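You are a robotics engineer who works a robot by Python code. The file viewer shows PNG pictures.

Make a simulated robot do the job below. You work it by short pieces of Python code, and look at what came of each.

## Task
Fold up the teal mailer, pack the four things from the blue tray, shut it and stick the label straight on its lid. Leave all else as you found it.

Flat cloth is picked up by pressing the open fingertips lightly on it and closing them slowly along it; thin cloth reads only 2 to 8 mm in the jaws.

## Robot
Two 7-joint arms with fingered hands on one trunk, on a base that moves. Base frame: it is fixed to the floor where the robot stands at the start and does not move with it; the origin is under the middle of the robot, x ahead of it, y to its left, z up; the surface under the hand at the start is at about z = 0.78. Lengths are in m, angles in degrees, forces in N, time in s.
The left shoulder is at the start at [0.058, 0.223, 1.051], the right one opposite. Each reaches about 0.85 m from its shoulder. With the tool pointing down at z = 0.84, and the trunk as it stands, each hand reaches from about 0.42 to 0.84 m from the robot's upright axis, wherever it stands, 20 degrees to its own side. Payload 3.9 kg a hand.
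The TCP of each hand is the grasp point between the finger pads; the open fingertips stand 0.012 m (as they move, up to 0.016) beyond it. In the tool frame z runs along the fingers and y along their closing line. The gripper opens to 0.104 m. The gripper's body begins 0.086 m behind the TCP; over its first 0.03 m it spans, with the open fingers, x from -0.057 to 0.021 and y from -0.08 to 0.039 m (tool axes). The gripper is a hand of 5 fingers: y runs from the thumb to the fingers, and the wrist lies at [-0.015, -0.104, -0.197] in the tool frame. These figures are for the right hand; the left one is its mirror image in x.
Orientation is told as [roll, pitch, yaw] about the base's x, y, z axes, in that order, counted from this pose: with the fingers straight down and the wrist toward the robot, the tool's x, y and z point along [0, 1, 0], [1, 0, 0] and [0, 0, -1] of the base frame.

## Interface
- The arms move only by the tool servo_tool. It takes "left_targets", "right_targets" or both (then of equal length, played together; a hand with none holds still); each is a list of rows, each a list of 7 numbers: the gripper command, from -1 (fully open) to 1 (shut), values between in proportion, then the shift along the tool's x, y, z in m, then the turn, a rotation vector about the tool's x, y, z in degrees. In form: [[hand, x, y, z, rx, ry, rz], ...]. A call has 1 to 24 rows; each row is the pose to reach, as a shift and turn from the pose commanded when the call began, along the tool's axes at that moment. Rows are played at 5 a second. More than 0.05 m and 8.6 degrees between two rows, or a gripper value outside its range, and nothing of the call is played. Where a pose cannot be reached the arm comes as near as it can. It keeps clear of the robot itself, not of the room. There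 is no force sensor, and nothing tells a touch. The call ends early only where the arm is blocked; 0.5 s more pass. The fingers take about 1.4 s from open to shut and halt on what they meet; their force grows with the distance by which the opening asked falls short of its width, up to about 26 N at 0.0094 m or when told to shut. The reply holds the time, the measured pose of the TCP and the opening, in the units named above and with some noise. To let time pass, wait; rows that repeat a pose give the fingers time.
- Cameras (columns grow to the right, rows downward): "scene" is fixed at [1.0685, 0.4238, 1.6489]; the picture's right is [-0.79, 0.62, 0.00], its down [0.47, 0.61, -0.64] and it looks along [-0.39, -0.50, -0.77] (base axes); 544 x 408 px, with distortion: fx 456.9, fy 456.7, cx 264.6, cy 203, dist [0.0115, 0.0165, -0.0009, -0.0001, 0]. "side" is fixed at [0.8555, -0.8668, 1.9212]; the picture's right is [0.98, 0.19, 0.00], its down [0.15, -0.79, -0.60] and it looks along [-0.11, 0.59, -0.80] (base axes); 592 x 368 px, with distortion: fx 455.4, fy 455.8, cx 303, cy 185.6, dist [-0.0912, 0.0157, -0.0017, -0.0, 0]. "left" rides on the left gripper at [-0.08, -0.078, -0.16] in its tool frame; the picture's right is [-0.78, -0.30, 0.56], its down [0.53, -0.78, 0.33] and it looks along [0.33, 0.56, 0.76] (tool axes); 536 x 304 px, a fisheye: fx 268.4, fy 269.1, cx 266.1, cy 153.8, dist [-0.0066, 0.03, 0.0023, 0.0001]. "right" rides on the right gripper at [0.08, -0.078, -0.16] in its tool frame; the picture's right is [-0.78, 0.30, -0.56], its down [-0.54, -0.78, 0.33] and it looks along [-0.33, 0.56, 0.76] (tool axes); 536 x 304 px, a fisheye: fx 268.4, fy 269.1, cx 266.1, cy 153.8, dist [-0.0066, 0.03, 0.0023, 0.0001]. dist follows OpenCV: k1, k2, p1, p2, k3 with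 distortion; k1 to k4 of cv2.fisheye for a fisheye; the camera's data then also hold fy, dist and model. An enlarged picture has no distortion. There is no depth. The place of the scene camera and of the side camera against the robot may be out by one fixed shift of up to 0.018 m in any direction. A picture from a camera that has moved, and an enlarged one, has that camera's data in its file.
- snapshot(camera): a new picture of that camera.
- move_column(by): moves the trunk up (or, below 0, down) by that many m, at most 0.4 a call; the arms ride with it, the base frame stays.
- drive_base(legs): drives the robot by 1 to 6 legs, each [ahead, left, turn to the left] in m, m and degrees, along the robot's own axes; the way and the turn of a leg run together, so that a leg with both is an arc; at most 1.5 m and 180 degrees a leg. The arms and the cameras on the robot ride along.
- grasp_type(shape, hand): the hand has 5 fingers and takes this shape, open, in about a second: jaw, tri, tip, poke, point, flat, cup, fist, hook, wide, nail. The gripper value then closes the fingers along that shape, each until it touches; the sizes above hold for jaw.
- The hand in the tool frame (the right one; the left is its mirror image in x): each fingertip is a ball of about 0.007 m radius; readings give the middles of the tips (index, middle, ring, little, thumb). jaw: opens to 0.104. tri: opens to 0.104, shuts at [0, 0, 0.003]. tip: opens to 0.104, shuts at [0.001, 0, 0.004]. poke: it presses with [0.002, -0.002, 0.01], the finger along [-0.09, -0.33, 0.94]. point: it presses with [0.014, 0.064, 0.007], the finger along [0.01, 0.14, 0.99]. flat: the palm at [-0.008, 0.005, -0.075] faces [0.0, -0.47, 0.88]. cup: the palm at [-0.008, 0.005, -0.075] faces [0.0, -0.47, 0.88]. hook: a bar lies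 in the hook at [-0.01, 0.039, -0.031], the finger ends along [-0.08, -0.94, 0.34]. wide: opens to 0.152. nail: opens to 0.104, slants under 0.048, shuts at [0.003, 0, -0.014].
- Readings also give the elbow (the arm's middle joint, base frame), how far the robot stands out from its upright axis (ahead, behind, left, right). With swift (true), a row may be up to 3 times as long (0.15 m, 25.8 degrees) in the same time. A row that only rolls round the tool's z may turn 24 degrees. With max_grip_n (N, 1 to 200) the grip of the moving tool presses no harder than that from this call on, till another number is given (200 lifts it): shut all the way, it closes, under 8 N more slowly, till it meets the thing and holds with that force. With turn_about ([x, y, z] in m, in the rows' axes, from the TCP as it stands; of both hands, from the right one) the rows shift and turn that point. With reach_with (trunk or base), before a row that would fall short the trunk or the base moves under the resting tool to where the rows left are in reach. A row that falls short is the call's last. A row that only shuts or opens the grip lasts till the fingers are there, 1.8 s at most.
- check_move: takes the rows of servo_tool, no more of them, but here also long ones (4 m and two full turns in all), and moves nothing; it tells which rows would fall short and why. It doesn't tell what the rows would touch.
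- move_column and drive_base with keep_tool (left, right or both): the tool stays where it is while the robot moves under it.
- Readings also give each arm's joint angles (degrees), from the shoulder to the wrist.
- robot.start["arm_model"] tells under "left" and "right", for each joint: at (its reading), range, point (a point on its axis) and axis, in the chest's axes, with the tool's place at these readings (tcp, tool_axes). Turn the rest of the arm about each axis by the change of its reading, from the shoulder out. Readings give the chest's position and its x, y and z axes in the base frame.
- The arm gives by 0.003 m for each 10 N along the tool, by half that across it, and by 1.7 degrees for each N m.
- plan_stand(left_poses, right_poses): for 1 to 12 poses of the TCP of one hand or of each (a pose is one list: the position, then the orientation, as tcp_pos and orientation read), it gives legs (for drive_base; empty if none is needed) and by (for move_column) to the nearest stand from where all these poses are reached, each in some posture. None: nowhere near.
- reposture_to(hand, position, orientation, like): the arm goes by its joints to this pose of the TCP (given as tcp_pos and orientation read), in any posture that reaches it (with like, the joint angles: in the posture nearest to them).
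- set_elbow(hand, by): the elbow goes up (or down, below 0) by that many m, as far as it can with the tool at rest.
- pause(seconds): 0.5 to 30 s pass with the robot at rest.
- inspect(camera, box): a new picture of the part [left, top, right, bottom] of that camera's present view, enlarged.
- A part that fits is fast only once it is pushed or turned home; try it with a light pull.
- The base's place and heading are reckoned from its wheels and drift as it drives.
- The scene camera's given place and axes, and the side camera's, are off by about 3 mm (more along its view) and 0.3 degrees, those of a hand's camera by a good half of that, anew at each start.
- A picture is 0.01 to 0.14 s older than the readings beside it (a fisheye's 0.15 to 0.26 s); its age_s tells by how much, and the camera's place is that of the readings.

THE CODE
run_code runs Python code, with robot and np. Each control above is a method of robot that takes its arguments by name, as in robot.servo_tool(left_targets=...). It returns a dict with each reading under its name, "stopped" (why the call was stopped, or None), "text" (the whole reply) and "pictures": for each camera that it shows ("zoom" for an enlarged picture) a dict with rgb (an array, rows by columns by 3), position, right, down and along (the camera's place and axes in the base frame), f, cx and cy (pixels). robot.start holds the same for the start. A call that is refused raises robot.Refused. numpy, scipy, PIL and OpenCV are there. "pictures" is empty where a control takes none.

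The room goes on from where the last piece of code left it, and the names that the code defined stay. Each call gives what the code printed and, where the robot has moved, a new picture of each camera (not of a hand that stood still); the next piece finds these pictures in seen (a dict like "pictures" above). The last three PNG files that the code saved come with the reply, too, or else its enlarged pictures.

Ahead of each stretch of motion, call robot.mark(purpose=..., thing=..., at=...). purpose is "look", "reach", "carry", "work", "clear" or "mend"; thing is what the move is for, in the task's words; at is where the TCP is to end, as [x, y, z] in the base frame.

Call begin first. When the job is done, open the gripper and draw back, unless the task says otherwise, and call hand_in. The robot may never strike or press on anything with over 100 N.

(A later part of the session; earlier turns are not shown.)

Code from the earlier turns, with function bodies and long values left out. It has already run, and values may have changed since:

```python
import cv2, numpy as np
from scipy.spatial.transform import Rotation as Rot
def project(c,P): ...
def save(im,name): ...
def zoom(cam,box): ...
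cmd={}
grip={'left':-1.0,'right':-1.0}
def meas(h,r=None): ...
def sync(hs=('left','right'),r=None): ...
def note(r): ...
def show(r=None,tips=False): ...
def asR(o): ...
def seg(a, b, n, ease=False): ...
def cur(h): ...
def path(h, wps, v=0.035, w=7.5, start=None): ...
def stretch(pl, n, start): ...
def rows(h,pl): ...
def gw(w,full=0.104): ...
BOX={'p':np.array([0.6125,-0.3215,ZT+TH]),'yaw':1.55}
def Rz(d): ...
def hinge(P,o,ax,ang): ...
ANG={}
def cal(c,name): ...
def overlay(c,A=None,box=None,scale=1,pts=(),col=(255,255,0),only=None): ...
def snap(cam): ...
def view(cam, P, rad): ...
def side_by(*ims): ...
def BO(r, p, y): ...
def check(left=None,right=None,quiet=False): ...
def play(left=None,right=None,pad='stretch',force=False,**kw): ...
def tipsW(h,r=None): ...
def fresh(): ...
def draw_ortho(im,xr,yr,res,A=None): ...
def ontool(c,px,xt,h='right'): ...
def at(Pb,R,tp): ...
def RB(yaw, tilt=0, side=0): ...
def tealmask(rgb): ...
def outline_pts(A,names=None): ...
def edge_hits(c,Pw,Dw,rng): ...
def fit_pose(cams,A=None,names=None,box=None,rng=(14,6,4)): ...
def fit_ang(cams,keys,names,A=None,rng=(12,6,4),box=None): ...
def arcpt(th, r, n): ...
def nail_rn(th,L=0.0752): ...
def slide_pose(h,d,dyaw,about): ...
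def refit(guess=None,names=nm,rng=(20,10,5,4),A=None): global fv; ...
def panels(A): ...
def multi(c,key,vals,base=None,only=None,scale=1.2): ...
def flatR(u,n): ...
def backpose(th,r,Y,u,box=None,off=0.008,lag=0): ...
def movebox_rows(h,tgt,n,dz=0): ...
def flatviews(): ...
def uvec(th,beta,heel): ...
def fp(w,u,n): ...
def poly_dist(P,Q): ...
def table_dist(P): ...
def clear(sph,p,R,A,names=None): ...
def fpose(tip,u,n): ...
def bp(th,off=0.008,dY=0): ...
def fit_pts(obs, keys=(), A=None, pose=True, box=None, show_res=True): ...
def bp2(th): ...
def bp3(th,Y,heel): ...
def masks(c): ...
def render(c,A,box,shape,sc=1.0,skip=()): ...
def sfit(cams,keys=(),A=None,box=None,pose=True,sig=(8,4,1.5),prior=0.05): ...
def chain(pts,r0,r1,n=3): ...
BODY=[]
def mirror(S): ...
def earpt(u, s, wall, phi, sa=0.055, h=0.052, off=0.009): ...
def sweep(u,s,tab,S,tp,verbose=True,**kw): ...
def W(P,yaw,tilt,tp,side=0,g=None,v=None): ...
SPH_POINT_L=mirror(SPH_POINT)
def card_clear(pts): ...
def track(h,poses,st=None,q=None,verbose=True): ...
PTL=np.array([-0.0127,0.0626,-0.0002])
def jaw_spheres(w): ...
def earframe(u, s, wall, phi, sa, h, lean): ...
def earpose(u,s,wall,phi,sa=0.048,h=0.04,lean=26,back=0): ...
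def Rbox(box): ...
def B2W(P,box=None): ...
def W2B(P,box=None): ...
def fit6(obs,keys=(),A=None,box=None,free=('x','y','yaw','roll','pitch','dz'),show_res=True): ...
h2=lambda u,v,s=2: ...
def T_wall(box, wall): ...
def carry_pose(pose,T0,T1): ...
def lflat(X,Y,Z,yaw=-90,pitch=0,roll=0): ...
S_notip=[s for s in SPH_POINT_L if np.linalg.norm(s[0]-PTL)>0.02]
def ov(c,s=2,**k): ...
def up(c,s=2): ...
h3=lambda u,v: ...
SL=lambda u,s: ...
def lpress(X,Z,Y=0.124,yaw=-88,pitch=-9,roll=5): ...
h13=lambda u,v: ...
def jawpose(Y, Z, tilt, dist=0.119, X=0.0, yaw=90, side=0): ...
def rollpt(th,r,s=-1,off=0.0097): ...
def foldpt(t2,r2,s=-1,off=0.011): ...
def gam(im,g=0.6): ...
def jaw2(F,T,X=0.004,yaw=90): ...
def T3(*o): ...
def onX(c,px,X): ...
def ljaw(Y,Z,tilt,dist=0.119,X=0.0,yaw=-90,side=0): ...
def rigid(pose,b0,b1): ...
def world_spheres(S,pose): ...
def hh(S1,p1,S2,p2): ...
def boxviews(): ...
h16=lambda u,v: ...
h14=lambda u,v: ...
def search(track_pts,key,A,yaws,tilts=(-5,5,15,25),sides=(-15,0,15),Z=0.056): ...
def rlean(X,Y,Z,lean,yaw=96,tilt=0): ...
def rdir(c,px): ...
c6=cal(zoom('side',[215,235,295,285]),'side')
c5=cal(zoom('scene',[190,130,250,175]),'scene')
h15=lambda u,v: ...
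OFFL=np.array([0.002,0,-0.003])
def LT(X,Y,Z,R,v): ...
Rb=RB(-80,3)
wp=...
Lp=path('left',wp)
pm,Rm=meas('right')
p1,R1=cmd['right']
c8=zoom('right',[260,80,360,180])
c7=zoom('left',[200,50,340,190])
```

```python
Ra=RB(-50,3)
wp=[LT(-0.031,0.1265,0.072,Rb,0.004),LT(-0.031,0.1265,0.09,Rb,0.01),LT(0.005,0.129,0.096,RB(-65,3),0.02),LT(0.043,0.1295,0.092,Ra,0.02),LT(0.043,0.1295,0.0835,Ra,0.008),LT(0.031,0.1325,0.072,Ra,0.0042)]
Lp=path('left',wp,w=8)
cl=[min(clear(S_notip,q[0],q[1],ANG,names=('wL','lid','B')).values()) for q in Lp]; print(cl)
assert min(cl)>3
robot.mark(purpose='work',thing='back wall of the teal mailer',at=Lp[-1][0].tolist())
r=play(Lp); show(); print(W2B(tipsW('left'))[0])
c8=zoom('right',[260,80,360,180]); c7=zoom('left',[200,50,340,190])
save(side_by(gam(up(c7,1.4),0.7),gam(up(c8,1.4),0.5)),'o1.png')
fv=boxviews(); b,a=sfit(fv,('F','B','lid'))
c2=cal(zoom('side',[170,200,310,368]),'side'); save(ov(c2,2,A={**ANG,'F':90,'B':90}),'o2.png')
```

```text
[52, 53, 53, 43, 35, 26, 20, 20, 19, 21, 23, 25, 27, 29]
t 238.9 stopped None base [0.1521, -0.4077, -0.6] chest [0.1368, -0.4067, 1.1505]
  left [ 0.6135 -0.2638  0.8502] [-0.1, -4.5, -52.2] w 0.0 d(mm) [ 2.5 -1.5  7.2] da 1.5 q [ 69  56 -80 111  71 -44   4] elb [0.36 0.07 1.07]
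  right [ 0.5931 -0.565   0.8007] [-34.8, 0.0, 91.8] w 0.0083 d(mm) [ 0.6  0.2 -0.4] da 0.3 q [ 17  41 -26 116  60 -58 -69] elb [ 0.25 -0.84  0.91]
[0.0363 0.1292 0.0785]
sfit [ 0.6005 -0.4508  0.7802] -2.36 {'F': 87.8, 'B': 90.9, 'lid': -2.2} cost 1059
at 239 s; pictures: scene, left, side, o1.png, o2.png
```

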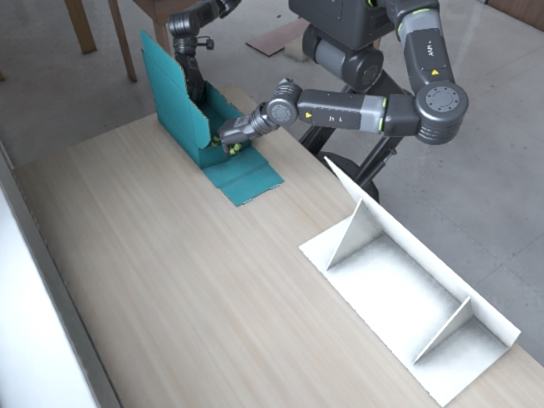

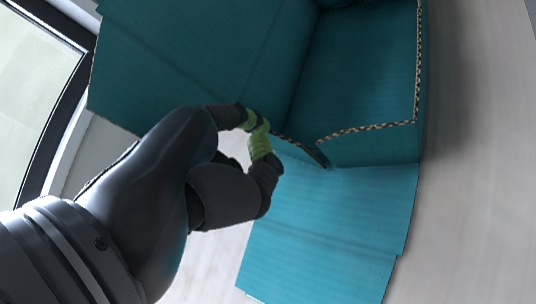

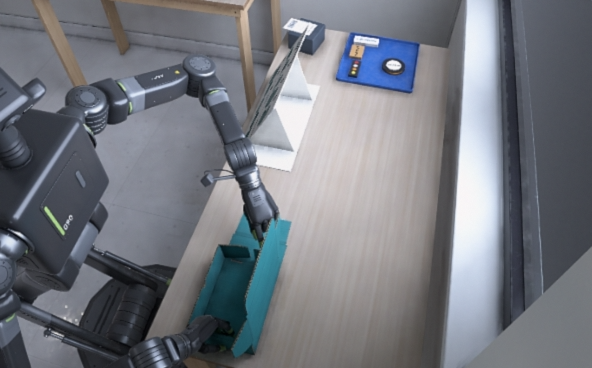

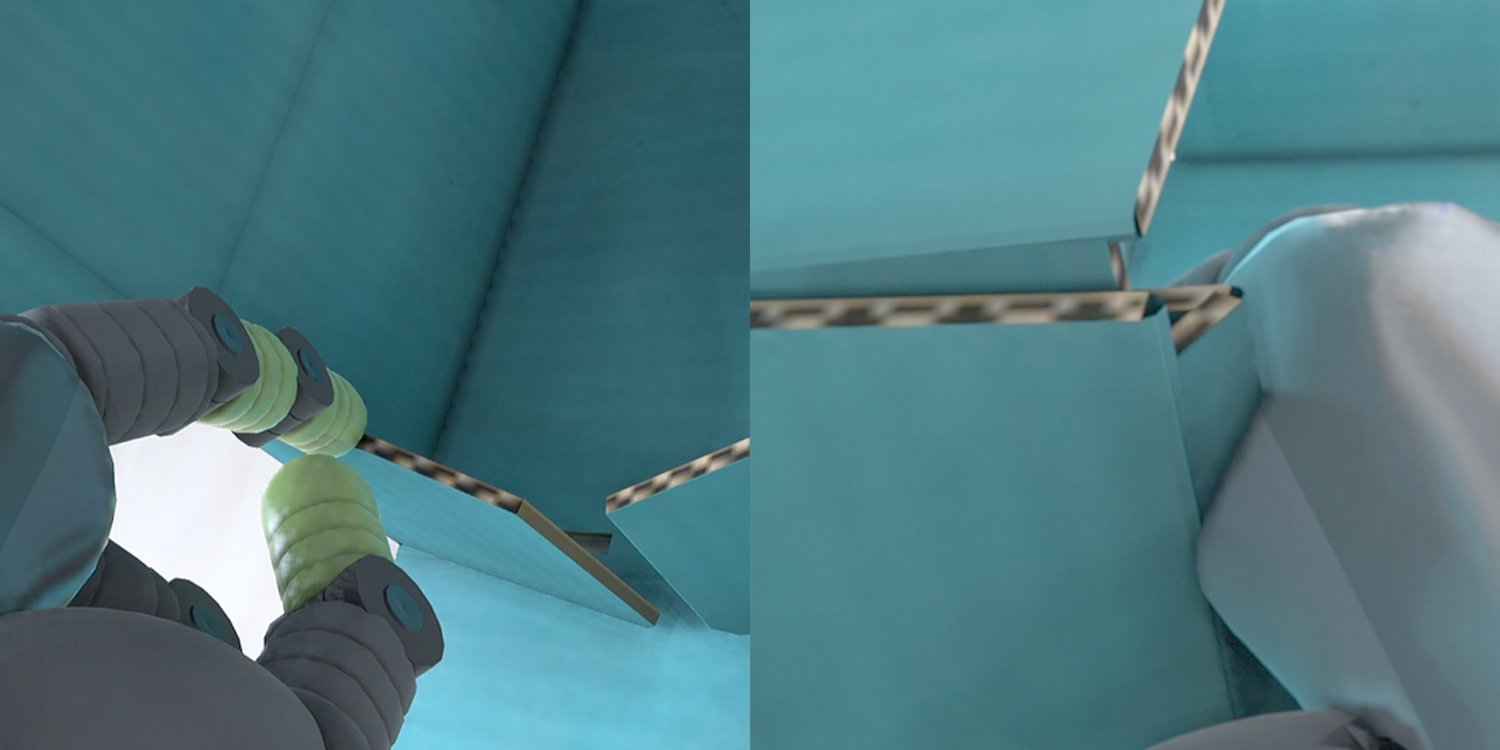

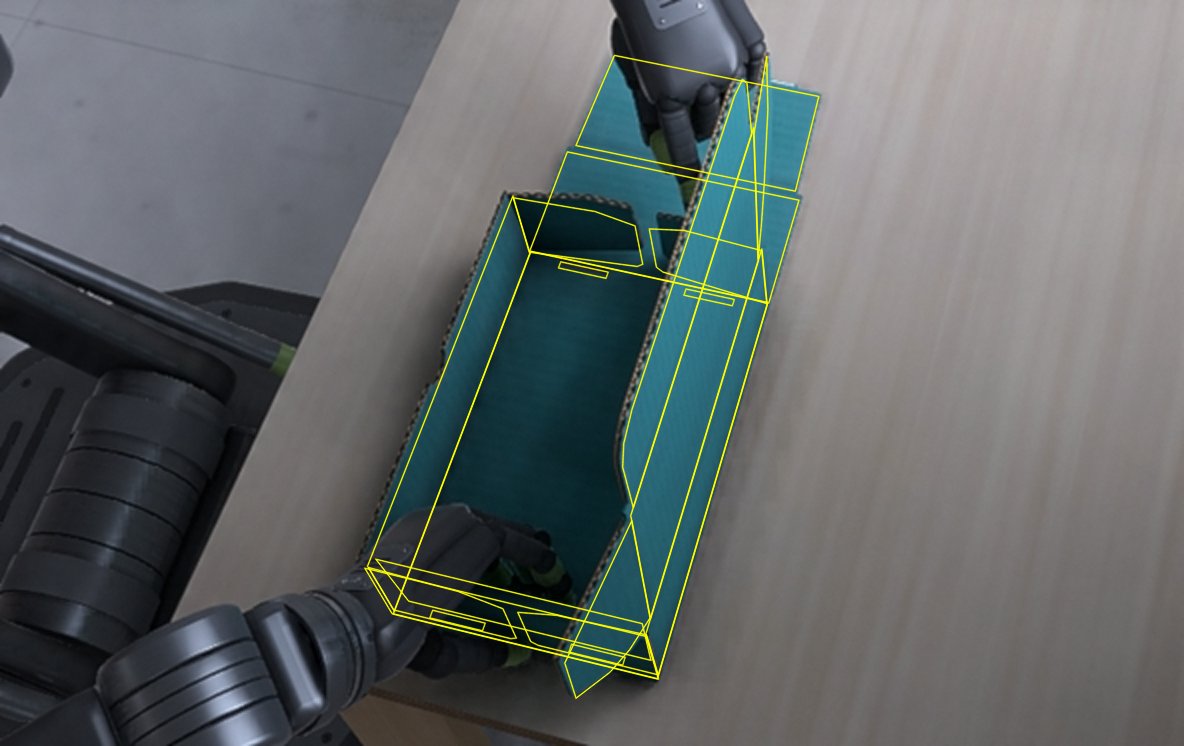

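```python
p1,R1=cmd['right']; PRE=(p1.copy(),R1.copy())
Rp=path('right',[(p1+[0,0,-0.016],R1,1.0,0.004)])
robot.mark(purpose='work',thing='top of the right side wall of the teal mailer',at=Rp[-1][0].tolist())
r=play(right=Rp); show(tips=True); print(W2B(tipsW('right')).round(4),W2B(meas('right')[0]))
c8=zoom('right',[260,80,360,180]); c=snap('left'); uv=project(c,B2W([0.042,-0.114,0.003])); print(uv)
c11=zoom('left',[uv[0]-30,0,uv[0]+50,40])
save(side_by(gam(up(c11,1.5),0.45),gam(up(c8,1.5),0.5)),'o1.png')
```

```text
t 240.7 stopped None base [0.1521, -0.4077, -0.6] chest [0.1336, -0.4063, 1.15]
  left [ 0.6111 -0.2626  0.8493] [0.0, -4.5, -52.2] w 0.0961 d(mm) [ 0.1 -0.3  6.3] da 1.5 q [ 69  56 -80 111  71 -44   4] elb [0.36 0.08 1.07]
    tips [[-0.0137, 0.0616, 0.0003], [0.01, -0.0074, -0.0572], [0.0247, -0.0107, -0.0637], [0.037, -0.0094, -0.067], [-0.018, 0.0302, -0.0263]]
  right [ 0.5929 -0.5649  0.799 ] [-34.4, -0.2, 91.3] w 0.0083 d(mm) [ 0.4  0.3 13.9] da 0.7 q [ 17  41 -26 115  60 -58 -69] elb [ 0.25 -0.83  0.91]
    tips [[0.0057, 0.0093, 0.0031], [-0.011, 0.0099, 0.0033], [-0.0279, 0.01, -0.0003], [-0.0421, 0.0079, -0.0125], [-0.0017, -0.0099, 0.002]]
[[-0.0065 -0.1054  0.0158]
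 [ 0.0074 -0.1039  0.025 ]
 [ 0.0192 -0.1031  0.0375]
 [ 0.0242 -0.105   0.0556]
 [ 0.0002 -0.1242  0.0208]] [-0.0029 -0.1145  0.0215]
[340.4687   5.2303]
at 241 s; pictures: scene, right, left, side, o1.png
```

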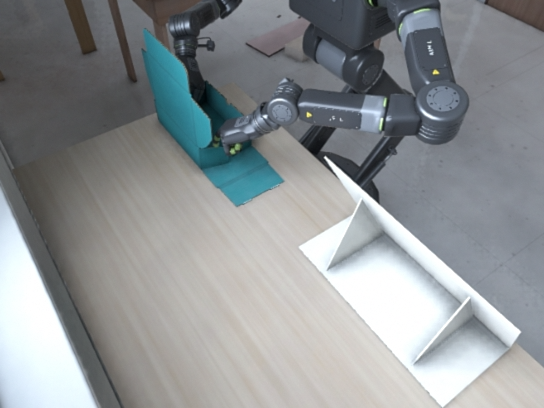

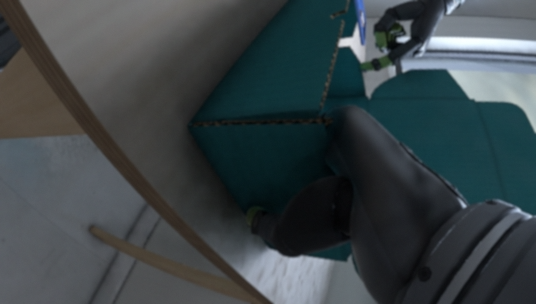

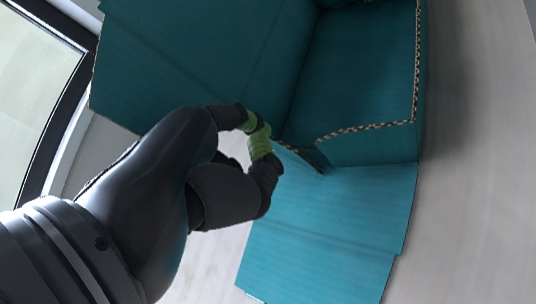

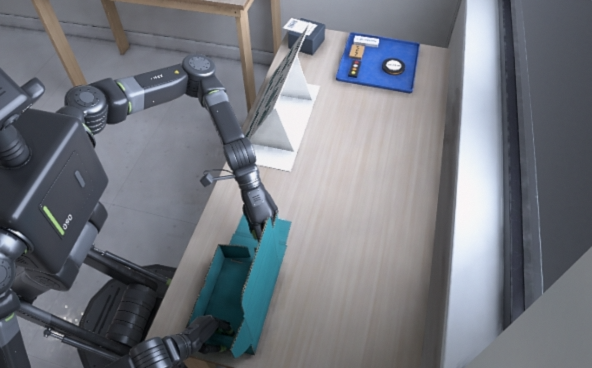

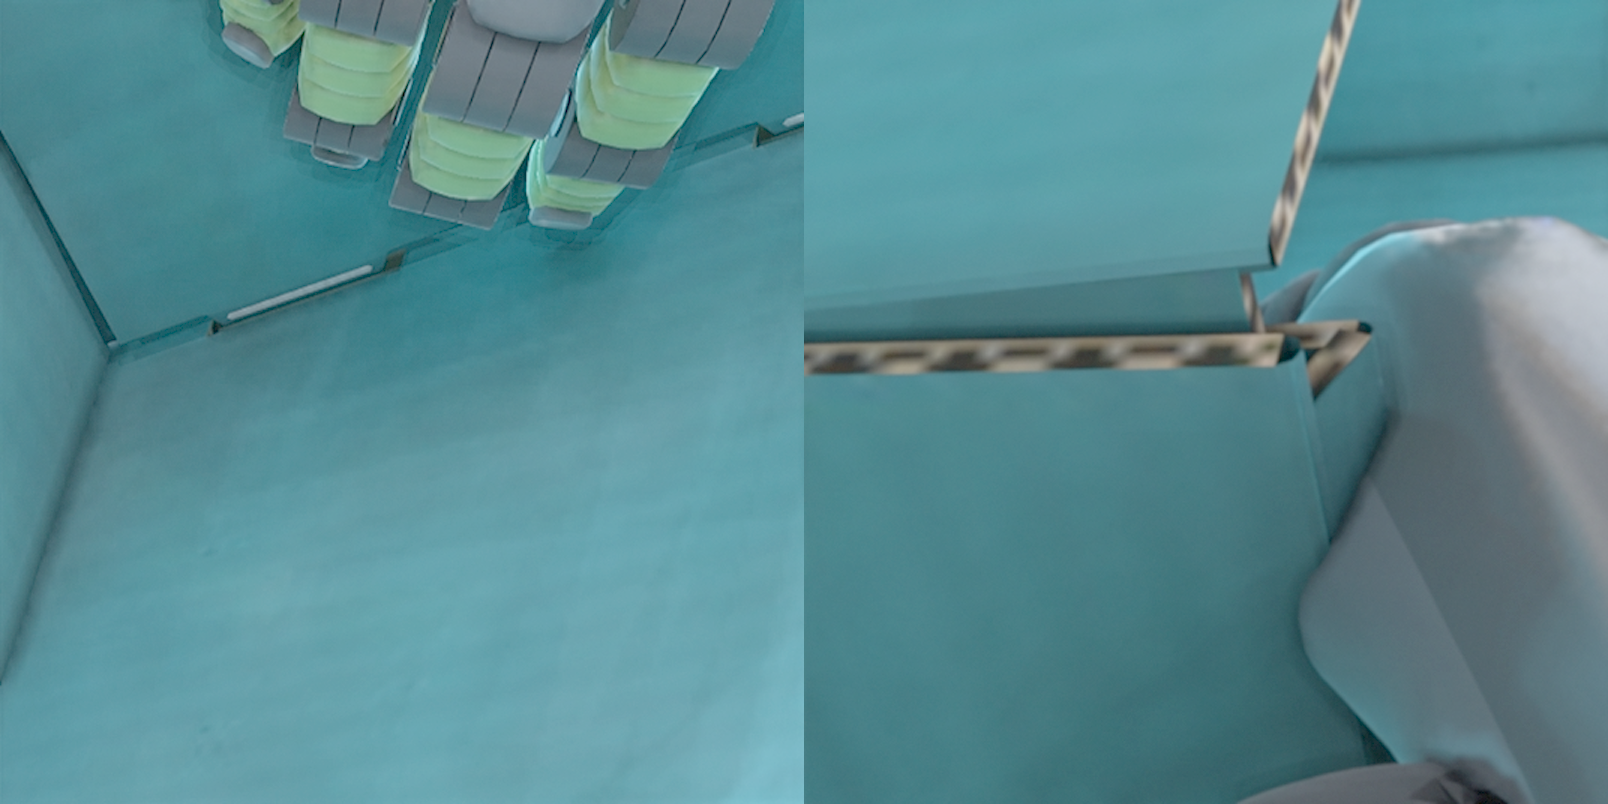

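```python
pm,Rm=meas('right'); o=W2B(c8['position']); print('cam',o.round(3))
def onY(c,px,Y):
    o=W2B(c['position']); d=Rbox(BOX).T@rdir(c,px); return o+d*(Y-o[1])/d[1]
for nm,px in [('outer top end',(1303,350)),('spine outer end',(1315,397)),('ridge end',(1372,328)),('ridge meets palm',(1390,420)),('outer meets palm',(1330,543)),('bump',(1299,620)),('outer meets palm2',(1360,715))]:
    q=h15(px[0]-804,px[1]); print(nm,[onY(c8,q,Y).round(4).tolist() for Y in (-0.112,-0.119,-0.126)])
for nm,P in [('ridge',[-0.065,-0.112,0.080]),('ridge',[-0.05,-0.112,0.080]),('outer',[-0.05,-0.119,0.078]),('outer',[-0.035,-0.119,0.078])]:
    print(nm,P,(Rm.T@(B2W(P)-pm)).round(4))
c2=cal(zoom('side',[180,315,240,360]),'side'); c1=cal(zoom('scene',[185,65,225,100]),'scene'); c12=zoom('right',[290,100,400,230])
save(side_by(gam(up(c1,1.2),0.5),gam(up(c2,1.2),0.6)),'o1.png'); save(gam(up(c12,2),0.45),'o2.png')
```

```text
cam [-0.154 -0.201  0.108]
outer top end [[-0.0782, -0.112, 0.0798], [-0.0843, -0.119, 0.082], [-0.0903, -0.126, 0.0842]]
spine outer end [[-0.0746, -0.112, 0.0799], [-0.0809, -0.119, 0.0821], [-0.0872, -0.126, 0.0843]]
ridge end [[-0.0797, -0.112, 0.0839], [-0.0856, -0.119, 0.0858], [-0.0915, -0.126, 0.0877]]
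ridge meets palm [[-0.0727, -0.112, 0.084], [-0.0791, -0.119, 0.0859], [-0.0856, -0.126, 0.0877]]
outer meets palm [[-0.0622, -0.112, 0.079], [-0.0695, -0.119, 0.0813], [-0.0768, -0.126, 0.0835]]
bump [[-0.0548, -0.112, 0.0759], [-0.0627, -0.119, 0.0784], [-0.0706, -0.126, 0.0809]]
outer meets palm2 [[-0.0452, -0.112, 0.0786], [-0.0538, -0.119, 0.0809], [-0.0625, -0.126, 0.0831]]
ridge [-0.065, -0.112, 0.08] [ 0.018   0.0067 -0.0832]
ridge [-0.05, -0.112, 0.08] [ 0.0056  0.0057 -0.0747]
outer [-0.05, -0.119, 0.078] [ 0.0071 -0.0013 -0.0733]
outer [-0.035, -0.119, 0.078] [-0.0053 -0.0022 -0.0649]
at 241 s; pictures: o1.png, o2.png
```

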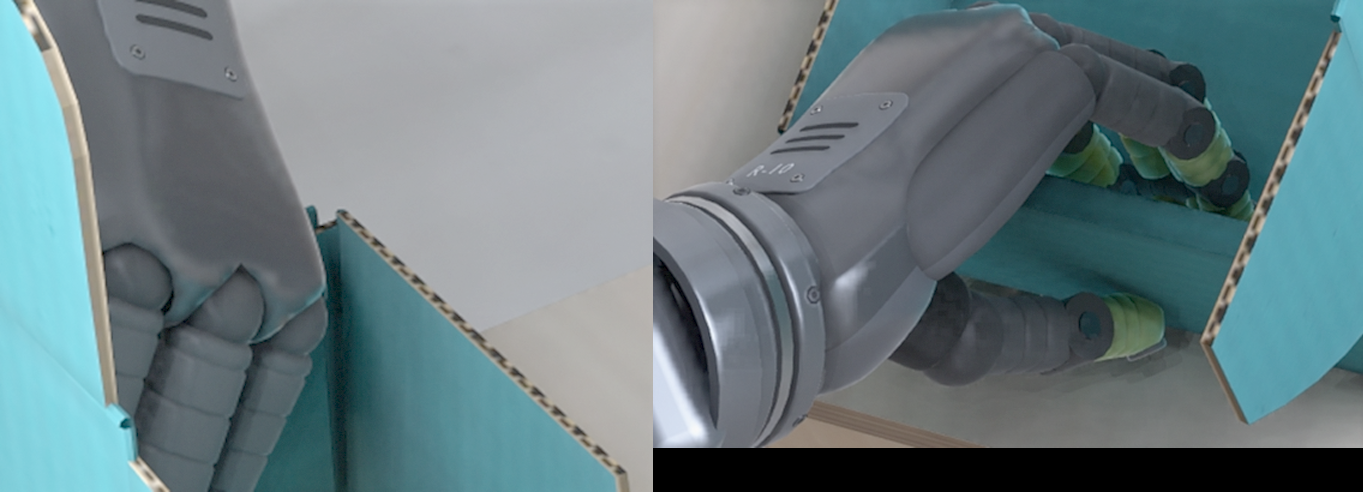

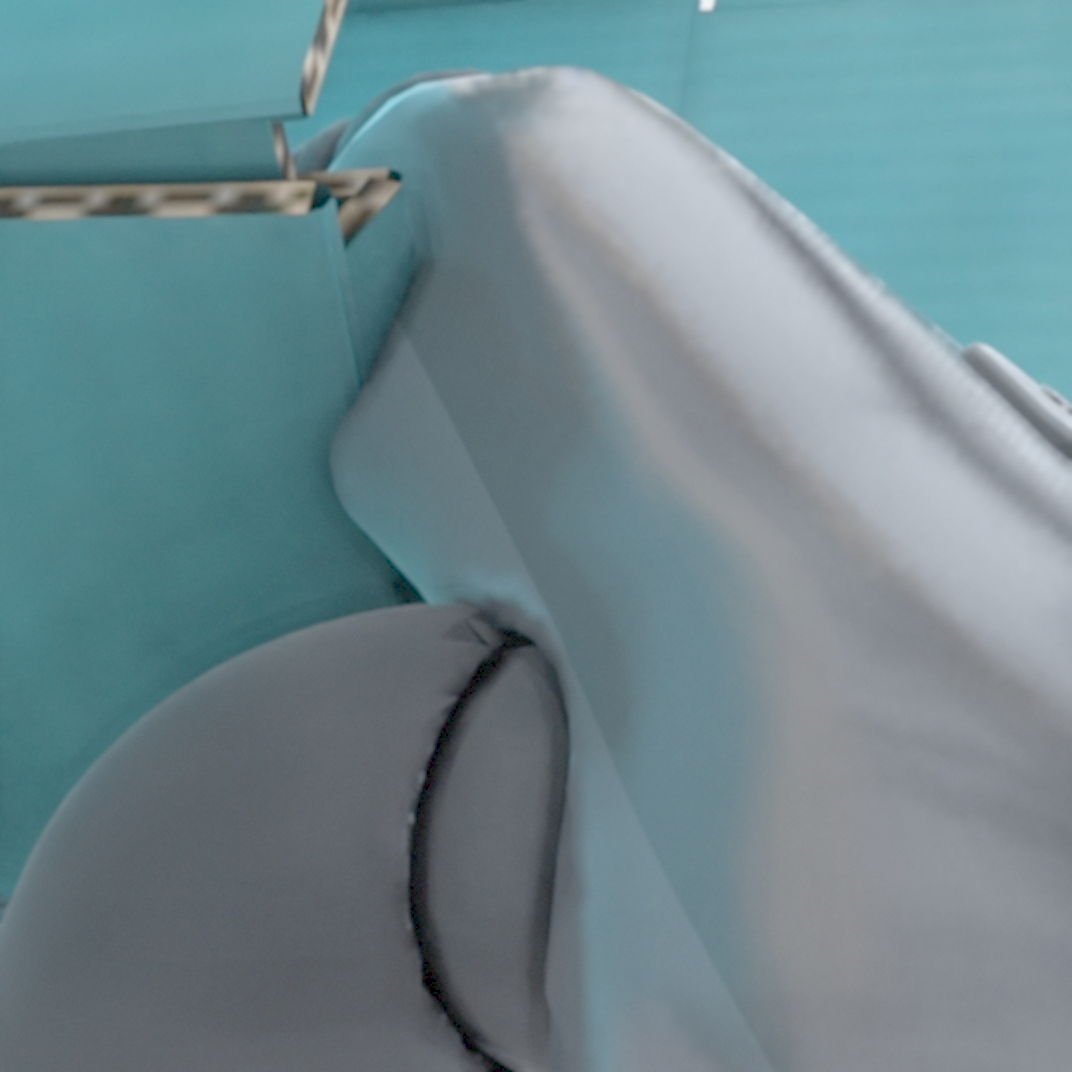

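```python
c0=W2B(PRE[0]); print(c0)
def rl2(Z,lean,tilt):
    R=Rz(BOX['yaw'])@Rot.from_euler('x',tilt,degrees=True).as_matrix()@Rz(-BOX['yaw'])@RB(94,0,-lean); return B2W([c0[0],c0[1],Z]),R
for t in (0,-9): p,R=rl2(0.0235,35,t); print(t,W2B(p+R@[0.016,-0.003,-0.08]).round(4))
wp=[rl2(0.023,32,0)+(1.0,0.008),rl2(0.023,31,-9)+(1.0,),rl2(0.016,35,-9)+(1.0,0.004),rl2(0.008,35,-9)+(1.0,0.004)]
Rp=path('right',wp,w=4.6)
robot.mark(purpose='work',thing='top of the right side wall of the teal mailer',at=Rp[-1][0].tolist())
r=play(right=Rp); show(tips=True); print(W2B(tipsW('right')).round(4),W2B(meas('right')[0]))
c8=zoom('right',[260,80,360,180]); c11=zoom('left',[uv[0]-30,0,uv[0]+50,40])
save(side_by(gam(up(c11,1.5),0.45),gam(up(c8,1.5),0.5)),'o1.png')
```

```text
[-0.0033 -0.1148  0.0236]
0 [-0.0619 -0.1219  0.0799]
-9 [-0.0619 -0.113   0.0803]
t 242.7 stopped None base [0.152, -0.4077, -0.6] chest [0.133, -0.4052, 1.1512]
  left [ 0.6116 -0.2628  0.8507] [0.0, -4.4, -52.3] w 0.0961 d(mm) [ 0.6 -0.5  7.7] da 1.4 q [ 69  56 -80 111  71 -44   4] elb [0.36 0.08 1.07]
    tips [[-0.0122, 0.0629, 0.0002], [0.01, -0.0074, -0.0572], [0.0247, -0.0107, -0.0637], [0.037, -0.0094, -0.067], [-0.018, 0.0302, -0.0263]]
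  right [ 0.591  -0.563   0.7994] [-35.1, 8.3, 91.5] w 0.0073 d(mm) [-1.5  2.2 13.9] da 1.0 q [ 20  39 -31 117  50 -64 -64] elb [ 0.27 -0.83  0.91]
    tips [[0.0044, 0.0084, 0.0031], [-0.0105, 0.0082, 0.0036], [-0.0279, 0.0068, -0.0017], [-0.0423, 0.0094, -0.0133], [-0.002, -0.0125, 0.0026]]
[[-0.0072 -0.1052  0.0157]
 [ 0.0052 -0.1034  0.0238]
 [ 0.0163 -0.102   0.0382]
 [ 0.021  -0.0965  0.0554]
 [-0.0009 -0.1249  0.0227]] [-0.0049 -0.1127  0.0219]
at 243 s; pictures: scene, right, side, o1.png
```

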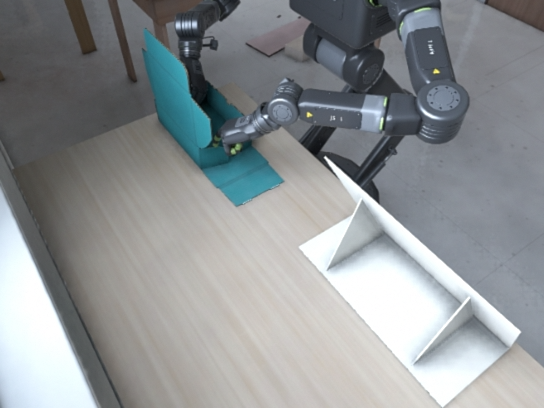

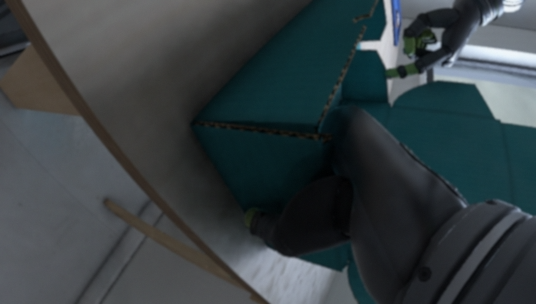

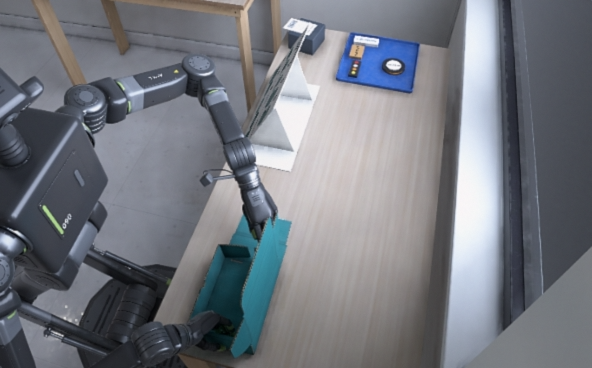

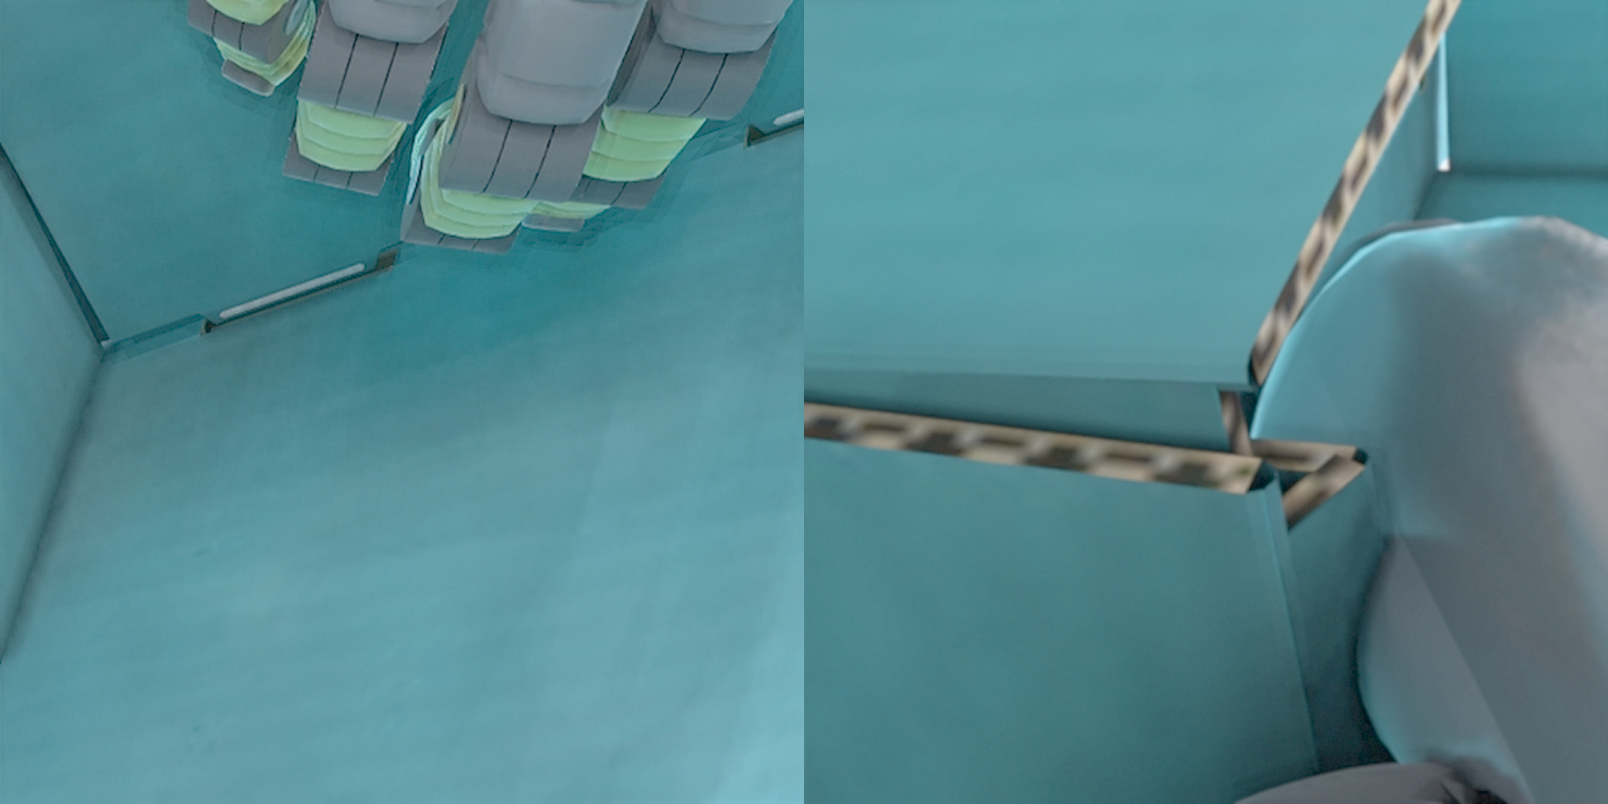

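```python
print([(s[0].round(3).tolist(),round(float(s[1]),4)) for s in SPH_POINT_L[len(BODY):]][:40] if False else '')
idx=[s for s in SPH_POINT_L if not (s[0][0]<0.0 and s[0][1]>0.027 and s[0][2]>-0.08 and s[1]<0.0105 and abs(s[0][0]+0.009)<0.0065)]
print(len(SPH_POINT_L),len(idx))
PKL=np.array([-0.002,-0.002,0.003])
SPH_POKE_L=[s for s in idx]+chain([(-0.004,0.028,-0.076),(-0.004,0.018,-0.036),PKL],0.0095,0.0075)
S2=[s for s in SPH_POKE_L if np.linalg.norm(s[0]-PKL)>0.015]
A={**ANG,'F':88,'B':90,'lid':-2,'iR':180}
res=[]
for X in (0.01,0.02,0.03,0.04):
    for yaw in (-90,-70,-50,-30):
        for tilt in (15,25,35):
            for side in (-10,0,10):
                R=RB(yaw,tilt,side); p=at([X,-0.113,0.087],R,PKL)
                c=clear(S2,p,R,A,names=('lid','wR','B','tuck','iR')); c['hand']=hh(SPH_POKE_L,(p,R),jaw_spheres(0.008),PRE); k=min(c,key=c.get)
                res.append((c[k],X,yaw,tilt,side,k))
res.sort(reverse=True); print(*res[:10],sep='\n')
```

```text
62 55
(2, 0.03, -90, 15, 10, 'wR')
(0, 0.03, -90, 25, 10, 'hand')
(-1, 0.02, -90, 15, 0, 'hand')
(-2, 0.04, -30, 15, 10, 'hand')
(-2, 0.04, -30, 15, 0, 'lid')
(-2, 0.03, -70, 25, 0, 'lid')
(-2, 0.03, -90, 35, 10, 'hand')
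(-2, 0.02, -90, 25, 0, 'hand')
(-3, 0.04, -70, 25, 10, 'lid')
(-3, 0.02, -90, 35, 0, 'hand')
at 243 s; pictures: none, as the robot has not moved
```

```python
import inspect as _ins
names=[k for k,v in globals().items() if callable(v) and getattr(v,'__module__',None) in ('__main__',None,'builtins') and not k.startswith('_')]
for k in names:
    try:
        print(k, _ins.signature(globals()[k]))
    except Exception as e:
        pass
print(BOX, ANG)
print(cmd, grip)
boxviews()
```

```text
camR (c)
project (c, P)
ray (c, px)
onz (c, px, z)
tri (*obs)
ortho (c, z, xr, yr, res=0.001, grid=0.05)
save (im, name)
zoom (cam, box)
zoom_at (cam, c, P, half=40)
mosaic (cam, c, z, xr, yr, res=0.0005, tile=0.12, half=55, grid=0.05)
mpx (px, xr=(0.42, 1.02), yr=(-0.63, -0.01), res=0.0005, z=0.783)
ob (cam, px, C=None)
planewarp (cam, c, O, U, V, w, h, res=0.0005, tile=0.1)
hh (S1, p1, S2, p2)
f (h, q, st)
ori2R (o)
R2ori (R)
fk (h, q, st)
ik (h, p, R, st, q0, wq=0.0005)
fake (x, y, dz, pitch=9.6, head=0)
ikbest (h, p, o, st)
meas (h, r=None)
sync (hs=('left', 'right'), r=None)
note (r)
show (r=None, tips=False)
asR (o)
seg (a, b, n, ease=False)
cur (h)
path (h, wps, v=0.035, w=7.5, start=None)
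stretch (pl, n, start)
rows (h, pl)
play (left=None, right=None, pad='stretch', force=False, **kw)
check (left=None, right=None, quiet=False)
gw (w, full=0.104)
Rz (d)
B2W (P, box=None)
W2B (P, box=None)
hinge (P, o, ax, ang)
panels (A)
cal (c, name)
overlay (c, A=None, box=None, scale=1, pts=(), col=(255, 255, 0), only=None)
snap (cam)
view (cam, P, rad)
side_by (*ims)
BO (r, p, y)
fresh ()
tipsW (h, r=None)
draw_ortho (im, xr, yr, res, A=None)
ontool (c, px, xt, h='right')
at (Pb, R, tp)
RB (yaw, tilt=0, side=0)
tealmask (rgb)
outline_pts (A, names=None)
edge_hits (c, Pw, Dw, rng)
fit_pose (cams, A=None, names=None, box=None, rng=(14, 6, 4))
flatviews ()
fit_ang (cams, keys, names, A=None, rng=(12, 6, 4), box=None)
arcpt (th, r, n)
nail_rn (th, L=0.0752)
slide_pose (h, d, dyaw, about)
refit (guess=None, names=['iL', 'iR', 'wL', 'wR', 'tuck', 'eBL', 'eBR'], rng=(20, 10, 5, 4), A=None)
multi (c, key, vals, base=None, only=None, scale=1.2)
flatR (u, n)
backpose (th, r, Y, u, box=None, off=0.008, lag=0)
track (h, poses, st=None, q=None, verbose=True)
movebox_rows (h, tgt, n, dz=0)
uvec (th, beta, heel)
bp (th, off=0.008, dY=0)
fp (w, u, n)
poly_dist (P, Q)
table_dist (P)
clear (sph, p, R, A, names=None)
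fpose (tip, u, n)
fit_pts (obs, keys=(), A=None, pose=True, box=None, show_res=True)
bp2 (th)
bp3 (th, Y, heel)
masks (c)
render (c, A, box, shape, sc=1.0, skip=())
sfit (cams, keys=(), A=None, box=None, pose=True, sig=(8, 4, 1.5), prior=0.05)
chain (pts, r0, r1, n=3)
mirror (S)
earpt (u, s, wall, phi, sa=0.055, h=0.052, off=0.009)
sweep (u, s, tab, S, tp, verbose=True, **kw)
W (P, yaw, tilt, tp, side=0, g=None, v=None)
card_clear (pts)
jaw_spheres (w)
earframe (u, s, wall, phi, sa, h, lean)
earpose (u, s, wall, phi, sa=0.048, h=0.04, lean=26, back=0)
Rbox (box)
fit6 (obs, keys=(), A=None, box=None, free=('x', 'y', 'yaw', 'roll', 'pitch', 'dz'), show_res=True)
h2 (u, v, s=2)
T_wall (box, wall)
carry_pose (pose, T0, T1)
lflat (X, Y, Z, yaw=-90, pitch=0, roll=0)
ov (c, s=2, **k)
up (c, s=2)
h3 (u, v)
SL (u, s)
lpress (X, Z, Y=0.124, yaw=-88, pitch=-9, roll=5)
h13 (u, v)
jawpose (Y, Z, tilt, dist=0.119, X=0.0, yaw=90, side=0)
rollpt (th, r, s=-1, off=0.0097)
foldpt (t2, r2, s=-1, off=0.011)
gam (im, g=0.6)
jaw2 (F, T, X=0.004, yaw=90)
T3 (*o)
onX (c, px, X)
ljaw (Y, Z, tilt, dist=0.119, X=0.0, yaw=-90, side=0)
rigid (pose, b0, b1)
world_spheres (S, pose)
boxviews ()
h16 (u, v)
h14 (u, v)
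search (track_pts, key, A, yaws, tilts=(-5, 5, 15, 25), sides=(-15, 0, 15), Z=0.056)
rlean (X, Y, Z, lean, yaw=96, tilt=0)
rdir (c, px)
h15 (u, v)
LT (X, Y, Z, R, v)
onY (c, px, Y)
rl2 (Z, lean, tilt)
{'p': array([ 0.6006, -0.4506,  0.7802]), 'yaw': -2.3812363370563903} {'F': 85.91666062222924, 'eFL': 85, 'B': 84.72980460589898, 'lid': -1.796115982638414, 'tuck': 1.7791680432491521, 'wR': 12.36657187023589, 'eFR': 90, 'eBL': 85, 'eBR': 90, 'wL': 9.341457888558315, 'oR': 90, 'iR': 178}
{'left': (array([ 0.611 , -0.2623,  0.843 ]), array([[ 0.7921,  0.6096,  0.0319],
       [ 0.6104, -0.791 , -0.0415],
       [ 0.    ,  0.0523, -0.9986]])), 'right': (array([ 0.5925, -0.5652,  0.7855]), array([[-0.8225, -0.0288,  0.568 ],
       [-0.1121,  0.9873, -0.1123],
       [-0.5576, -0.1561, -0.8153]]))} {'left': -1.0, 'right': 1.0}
at 243 s; pictures: 903_zoom.png, 904_zoom.png
```

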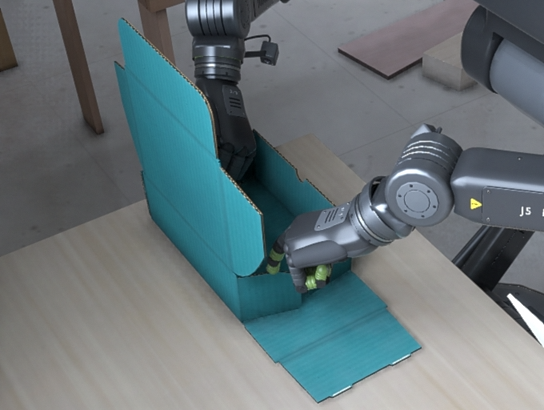

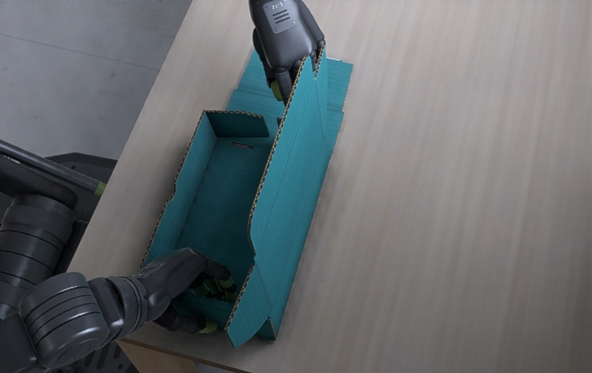

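```python
cl=snap('left'); cr=snap('right')
save(gam(up(cl,2)),'l.png'); save(gam(up(cr,2)),'r.png')
for u in (-1,1):
    print(SL(u,-1), project(cl,SL(u,-1)), project(cr,SL(u,-1)))
```

```text
[-0.042  -0.115   0.0027] [588.3037 331.0131] [  42.5545 -119.0427]
[ 0.042  -0.115   0.0027] [563.4368 328.1695] [ 54.1919 -97.1673]
at 243 s; pictures: l.png, r.png
```

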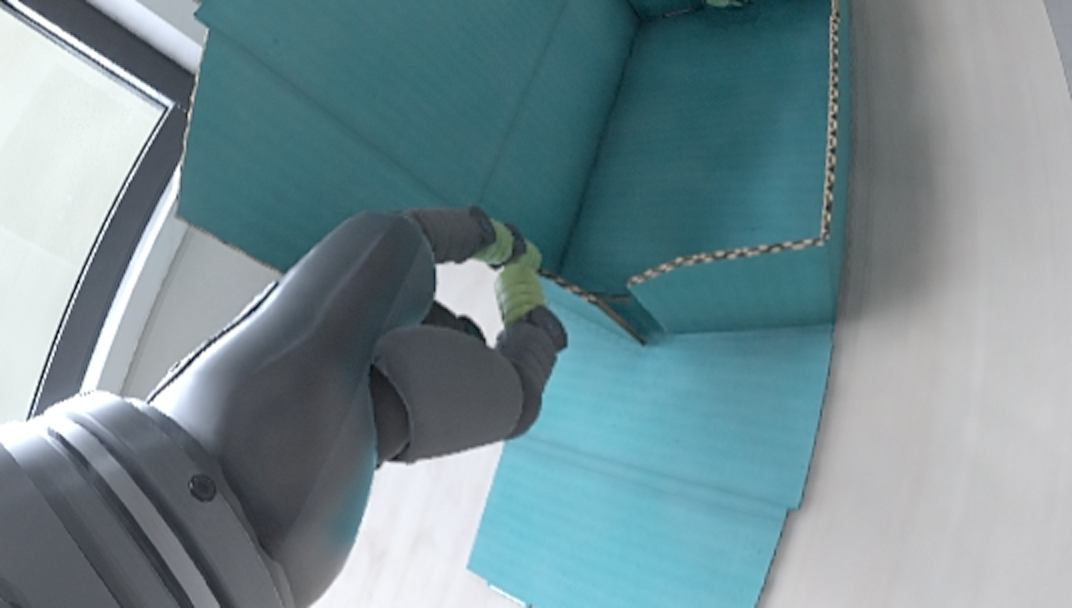

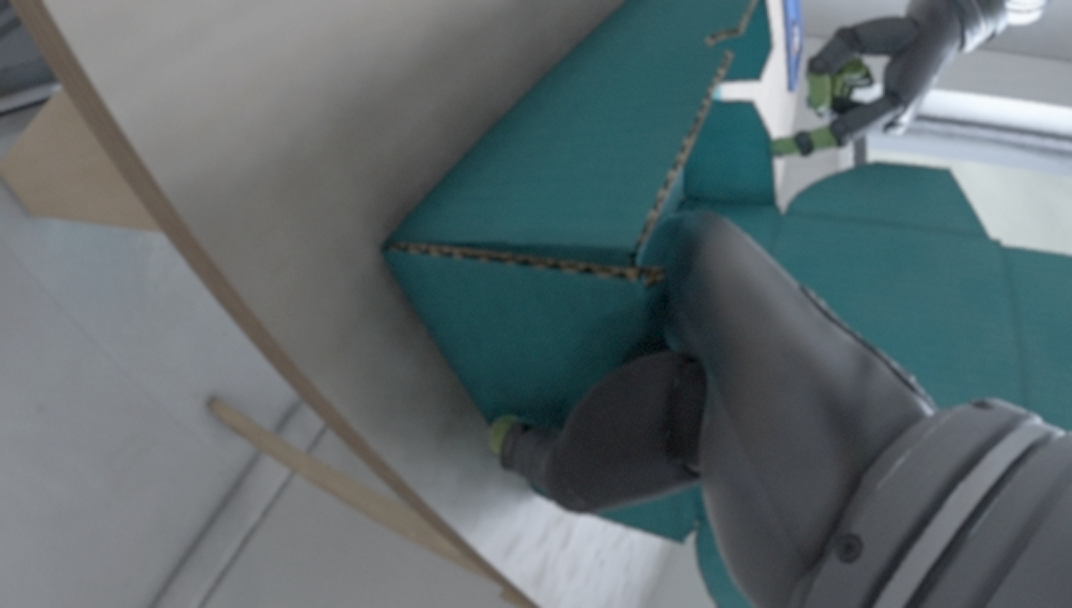

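```python
z1=view('left',B2W(SL(1,-1)),0.035)
z2=view('right',B2W([-0.076,-0.115,0.078]),0.02)
z3=view('side',B2W([0.0,-0.115,0.04]),0.10)
def _im(z): 
    return z['rgb'] if isinstance(z,dict) else z
save(gam(_im(z1),0.5),'a.png'); save(gam(_im(z2),0.6),'b.png'); save(gam(_im(z3),0.6),'c.png')
```

```text
at 243 s; pictures: a.png, b.png, c.png
```

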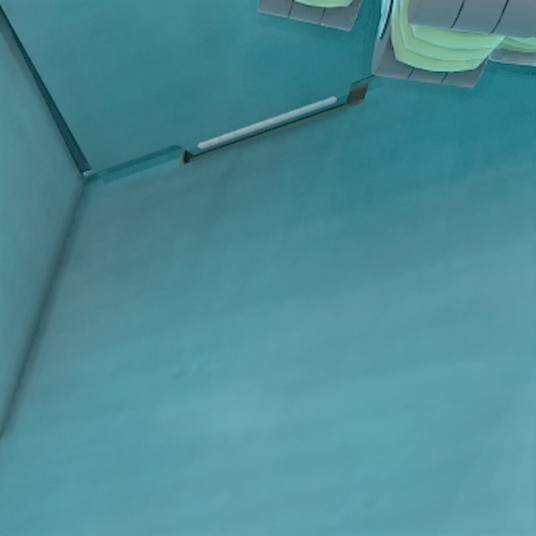

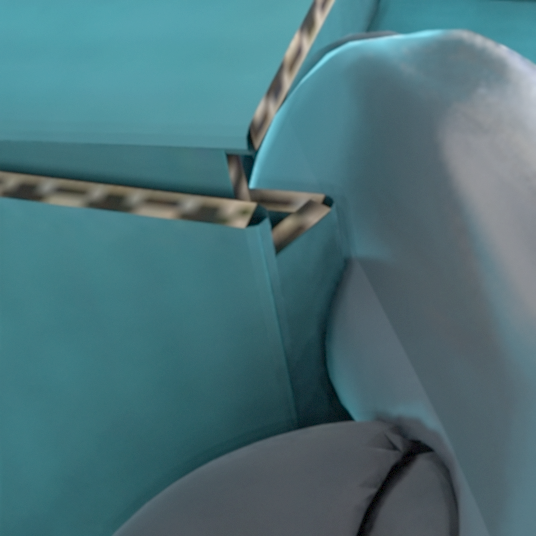

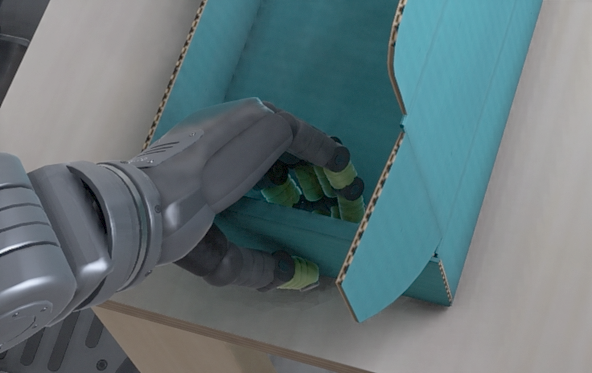

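```python
from scipy.spatial.transform import Rotation as Rot
r=robot.pause(seconds=0.5); note(r); show(r,tips=True)
def load(h,r=None):
    pm,Rm=meas(h,r)[:2]; pc,Rc=cmd[h]
    d=Rc.T@(pm-pc); F=Rc@(d/np.array([0.00015,0.00015,0.0003]))
    rv=Rot.from_matrix(Rm@Rc.T).as_rotvec(degrees=True)
    Rb=Rz(BOX['yaw'])
    print(h,'F(box)',np.round(Rb.T@F,1),'rot dev(box)',np.round(Rb.T@rv,2),'M',np.round(Rb.T@rv/1.7,2),'tcp box',np.round(W2B(pm),4))
load('right',r); load('left',r)
print(np.round([W2B(t) for t in tipsW('right',r)],4))
for px in [(430,80),(310,22),(378,76),(480,86),(270,123),(90,178),(185,150),(270,134)]:
    print(px, np.round(W2B(onY(z1,px,-0.1137)),4) if True else '')
```

```text
t 243.2 stopped None base [0.152, -0.4076, -0.6] chest [0.133, -0.4052, 1.1511]
  left [ 0.6119 -0.2629  0.8507] [0.1, -4.3, -52.4] w 0.0001 d(mm) [ 0.9 -0.6  7.7] da 1.3 q [ 69  56 -80 111  71 -44   4] elb [0.36 0.08 1.07]
    tips [[-0.0142, 0.0623, 0.0001], [0.01, -0.0074, -0.0572], [0.0247, -0.0107, -0.0637], [0.037, -0.0094, -0.067], [-0.018, 0.0302, -0.0263]]
  right [ 0.591  -0.5627  0.7993] [-35.1, 8.2, 91.5] w 0.0078 d(mm) [-1.5  2.5 13.8] da 1.1 q [ 20  39 -31 117  50 -64 -64] elb [ 0.27 -0.83  0.9 ]
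    tips [[0.0044, 0.0084, 0.0031], [-0.0105, 0.0082, 0.0036], [-0.0279, 0.0068, -0.0017], [-0.0423, 0.0094, -0.0133], [-0.0005, -0.012, 0.0022]]
right F(box) [12.9 12.7 58.3] rot dev(box) [ 0.83 -0.67 -0.06] M [ 0.49 -0.39 -0.03] tcp box [-0.0049 -0.1124  0.0218]
left F(box) [ 7.3 -4.4 25.8] rot dev(box) [-0.93 -0.91 -0.01] M [-0.55 -0.54 -0.01] tcp box [0.0035 0.188  0.0732]
[[-0.0072 -0.1049  0.0156]
 [ 0.0052 -0.1031  0.0237]
 [ 0.0163 -0.1017  0.0381]
 [ 0.021  -0.0963  0.0553]
 [-0.0024 -0.1243  0.022 ]]
(430, 80) [-0.5982  0.3123 -0.778 ]
(310, 22) [-0.5838  0.3129 -0.7611]
(378, 76) [-0.5908  0.3126 -0.7742]
(480, 86) [-0.605   0.3121 -0.782 ]
(270, 123) [-0.5717  0.3134 -0.7758]
(90, 178) [-0.5382  0.3148 -0.7743]
(185, 150) [-0.5563  0.3141 -0.7753]
(270, 134) [-0.571   0.3135 -0.7778]
at 243 s; pictures: scene, left, side
```

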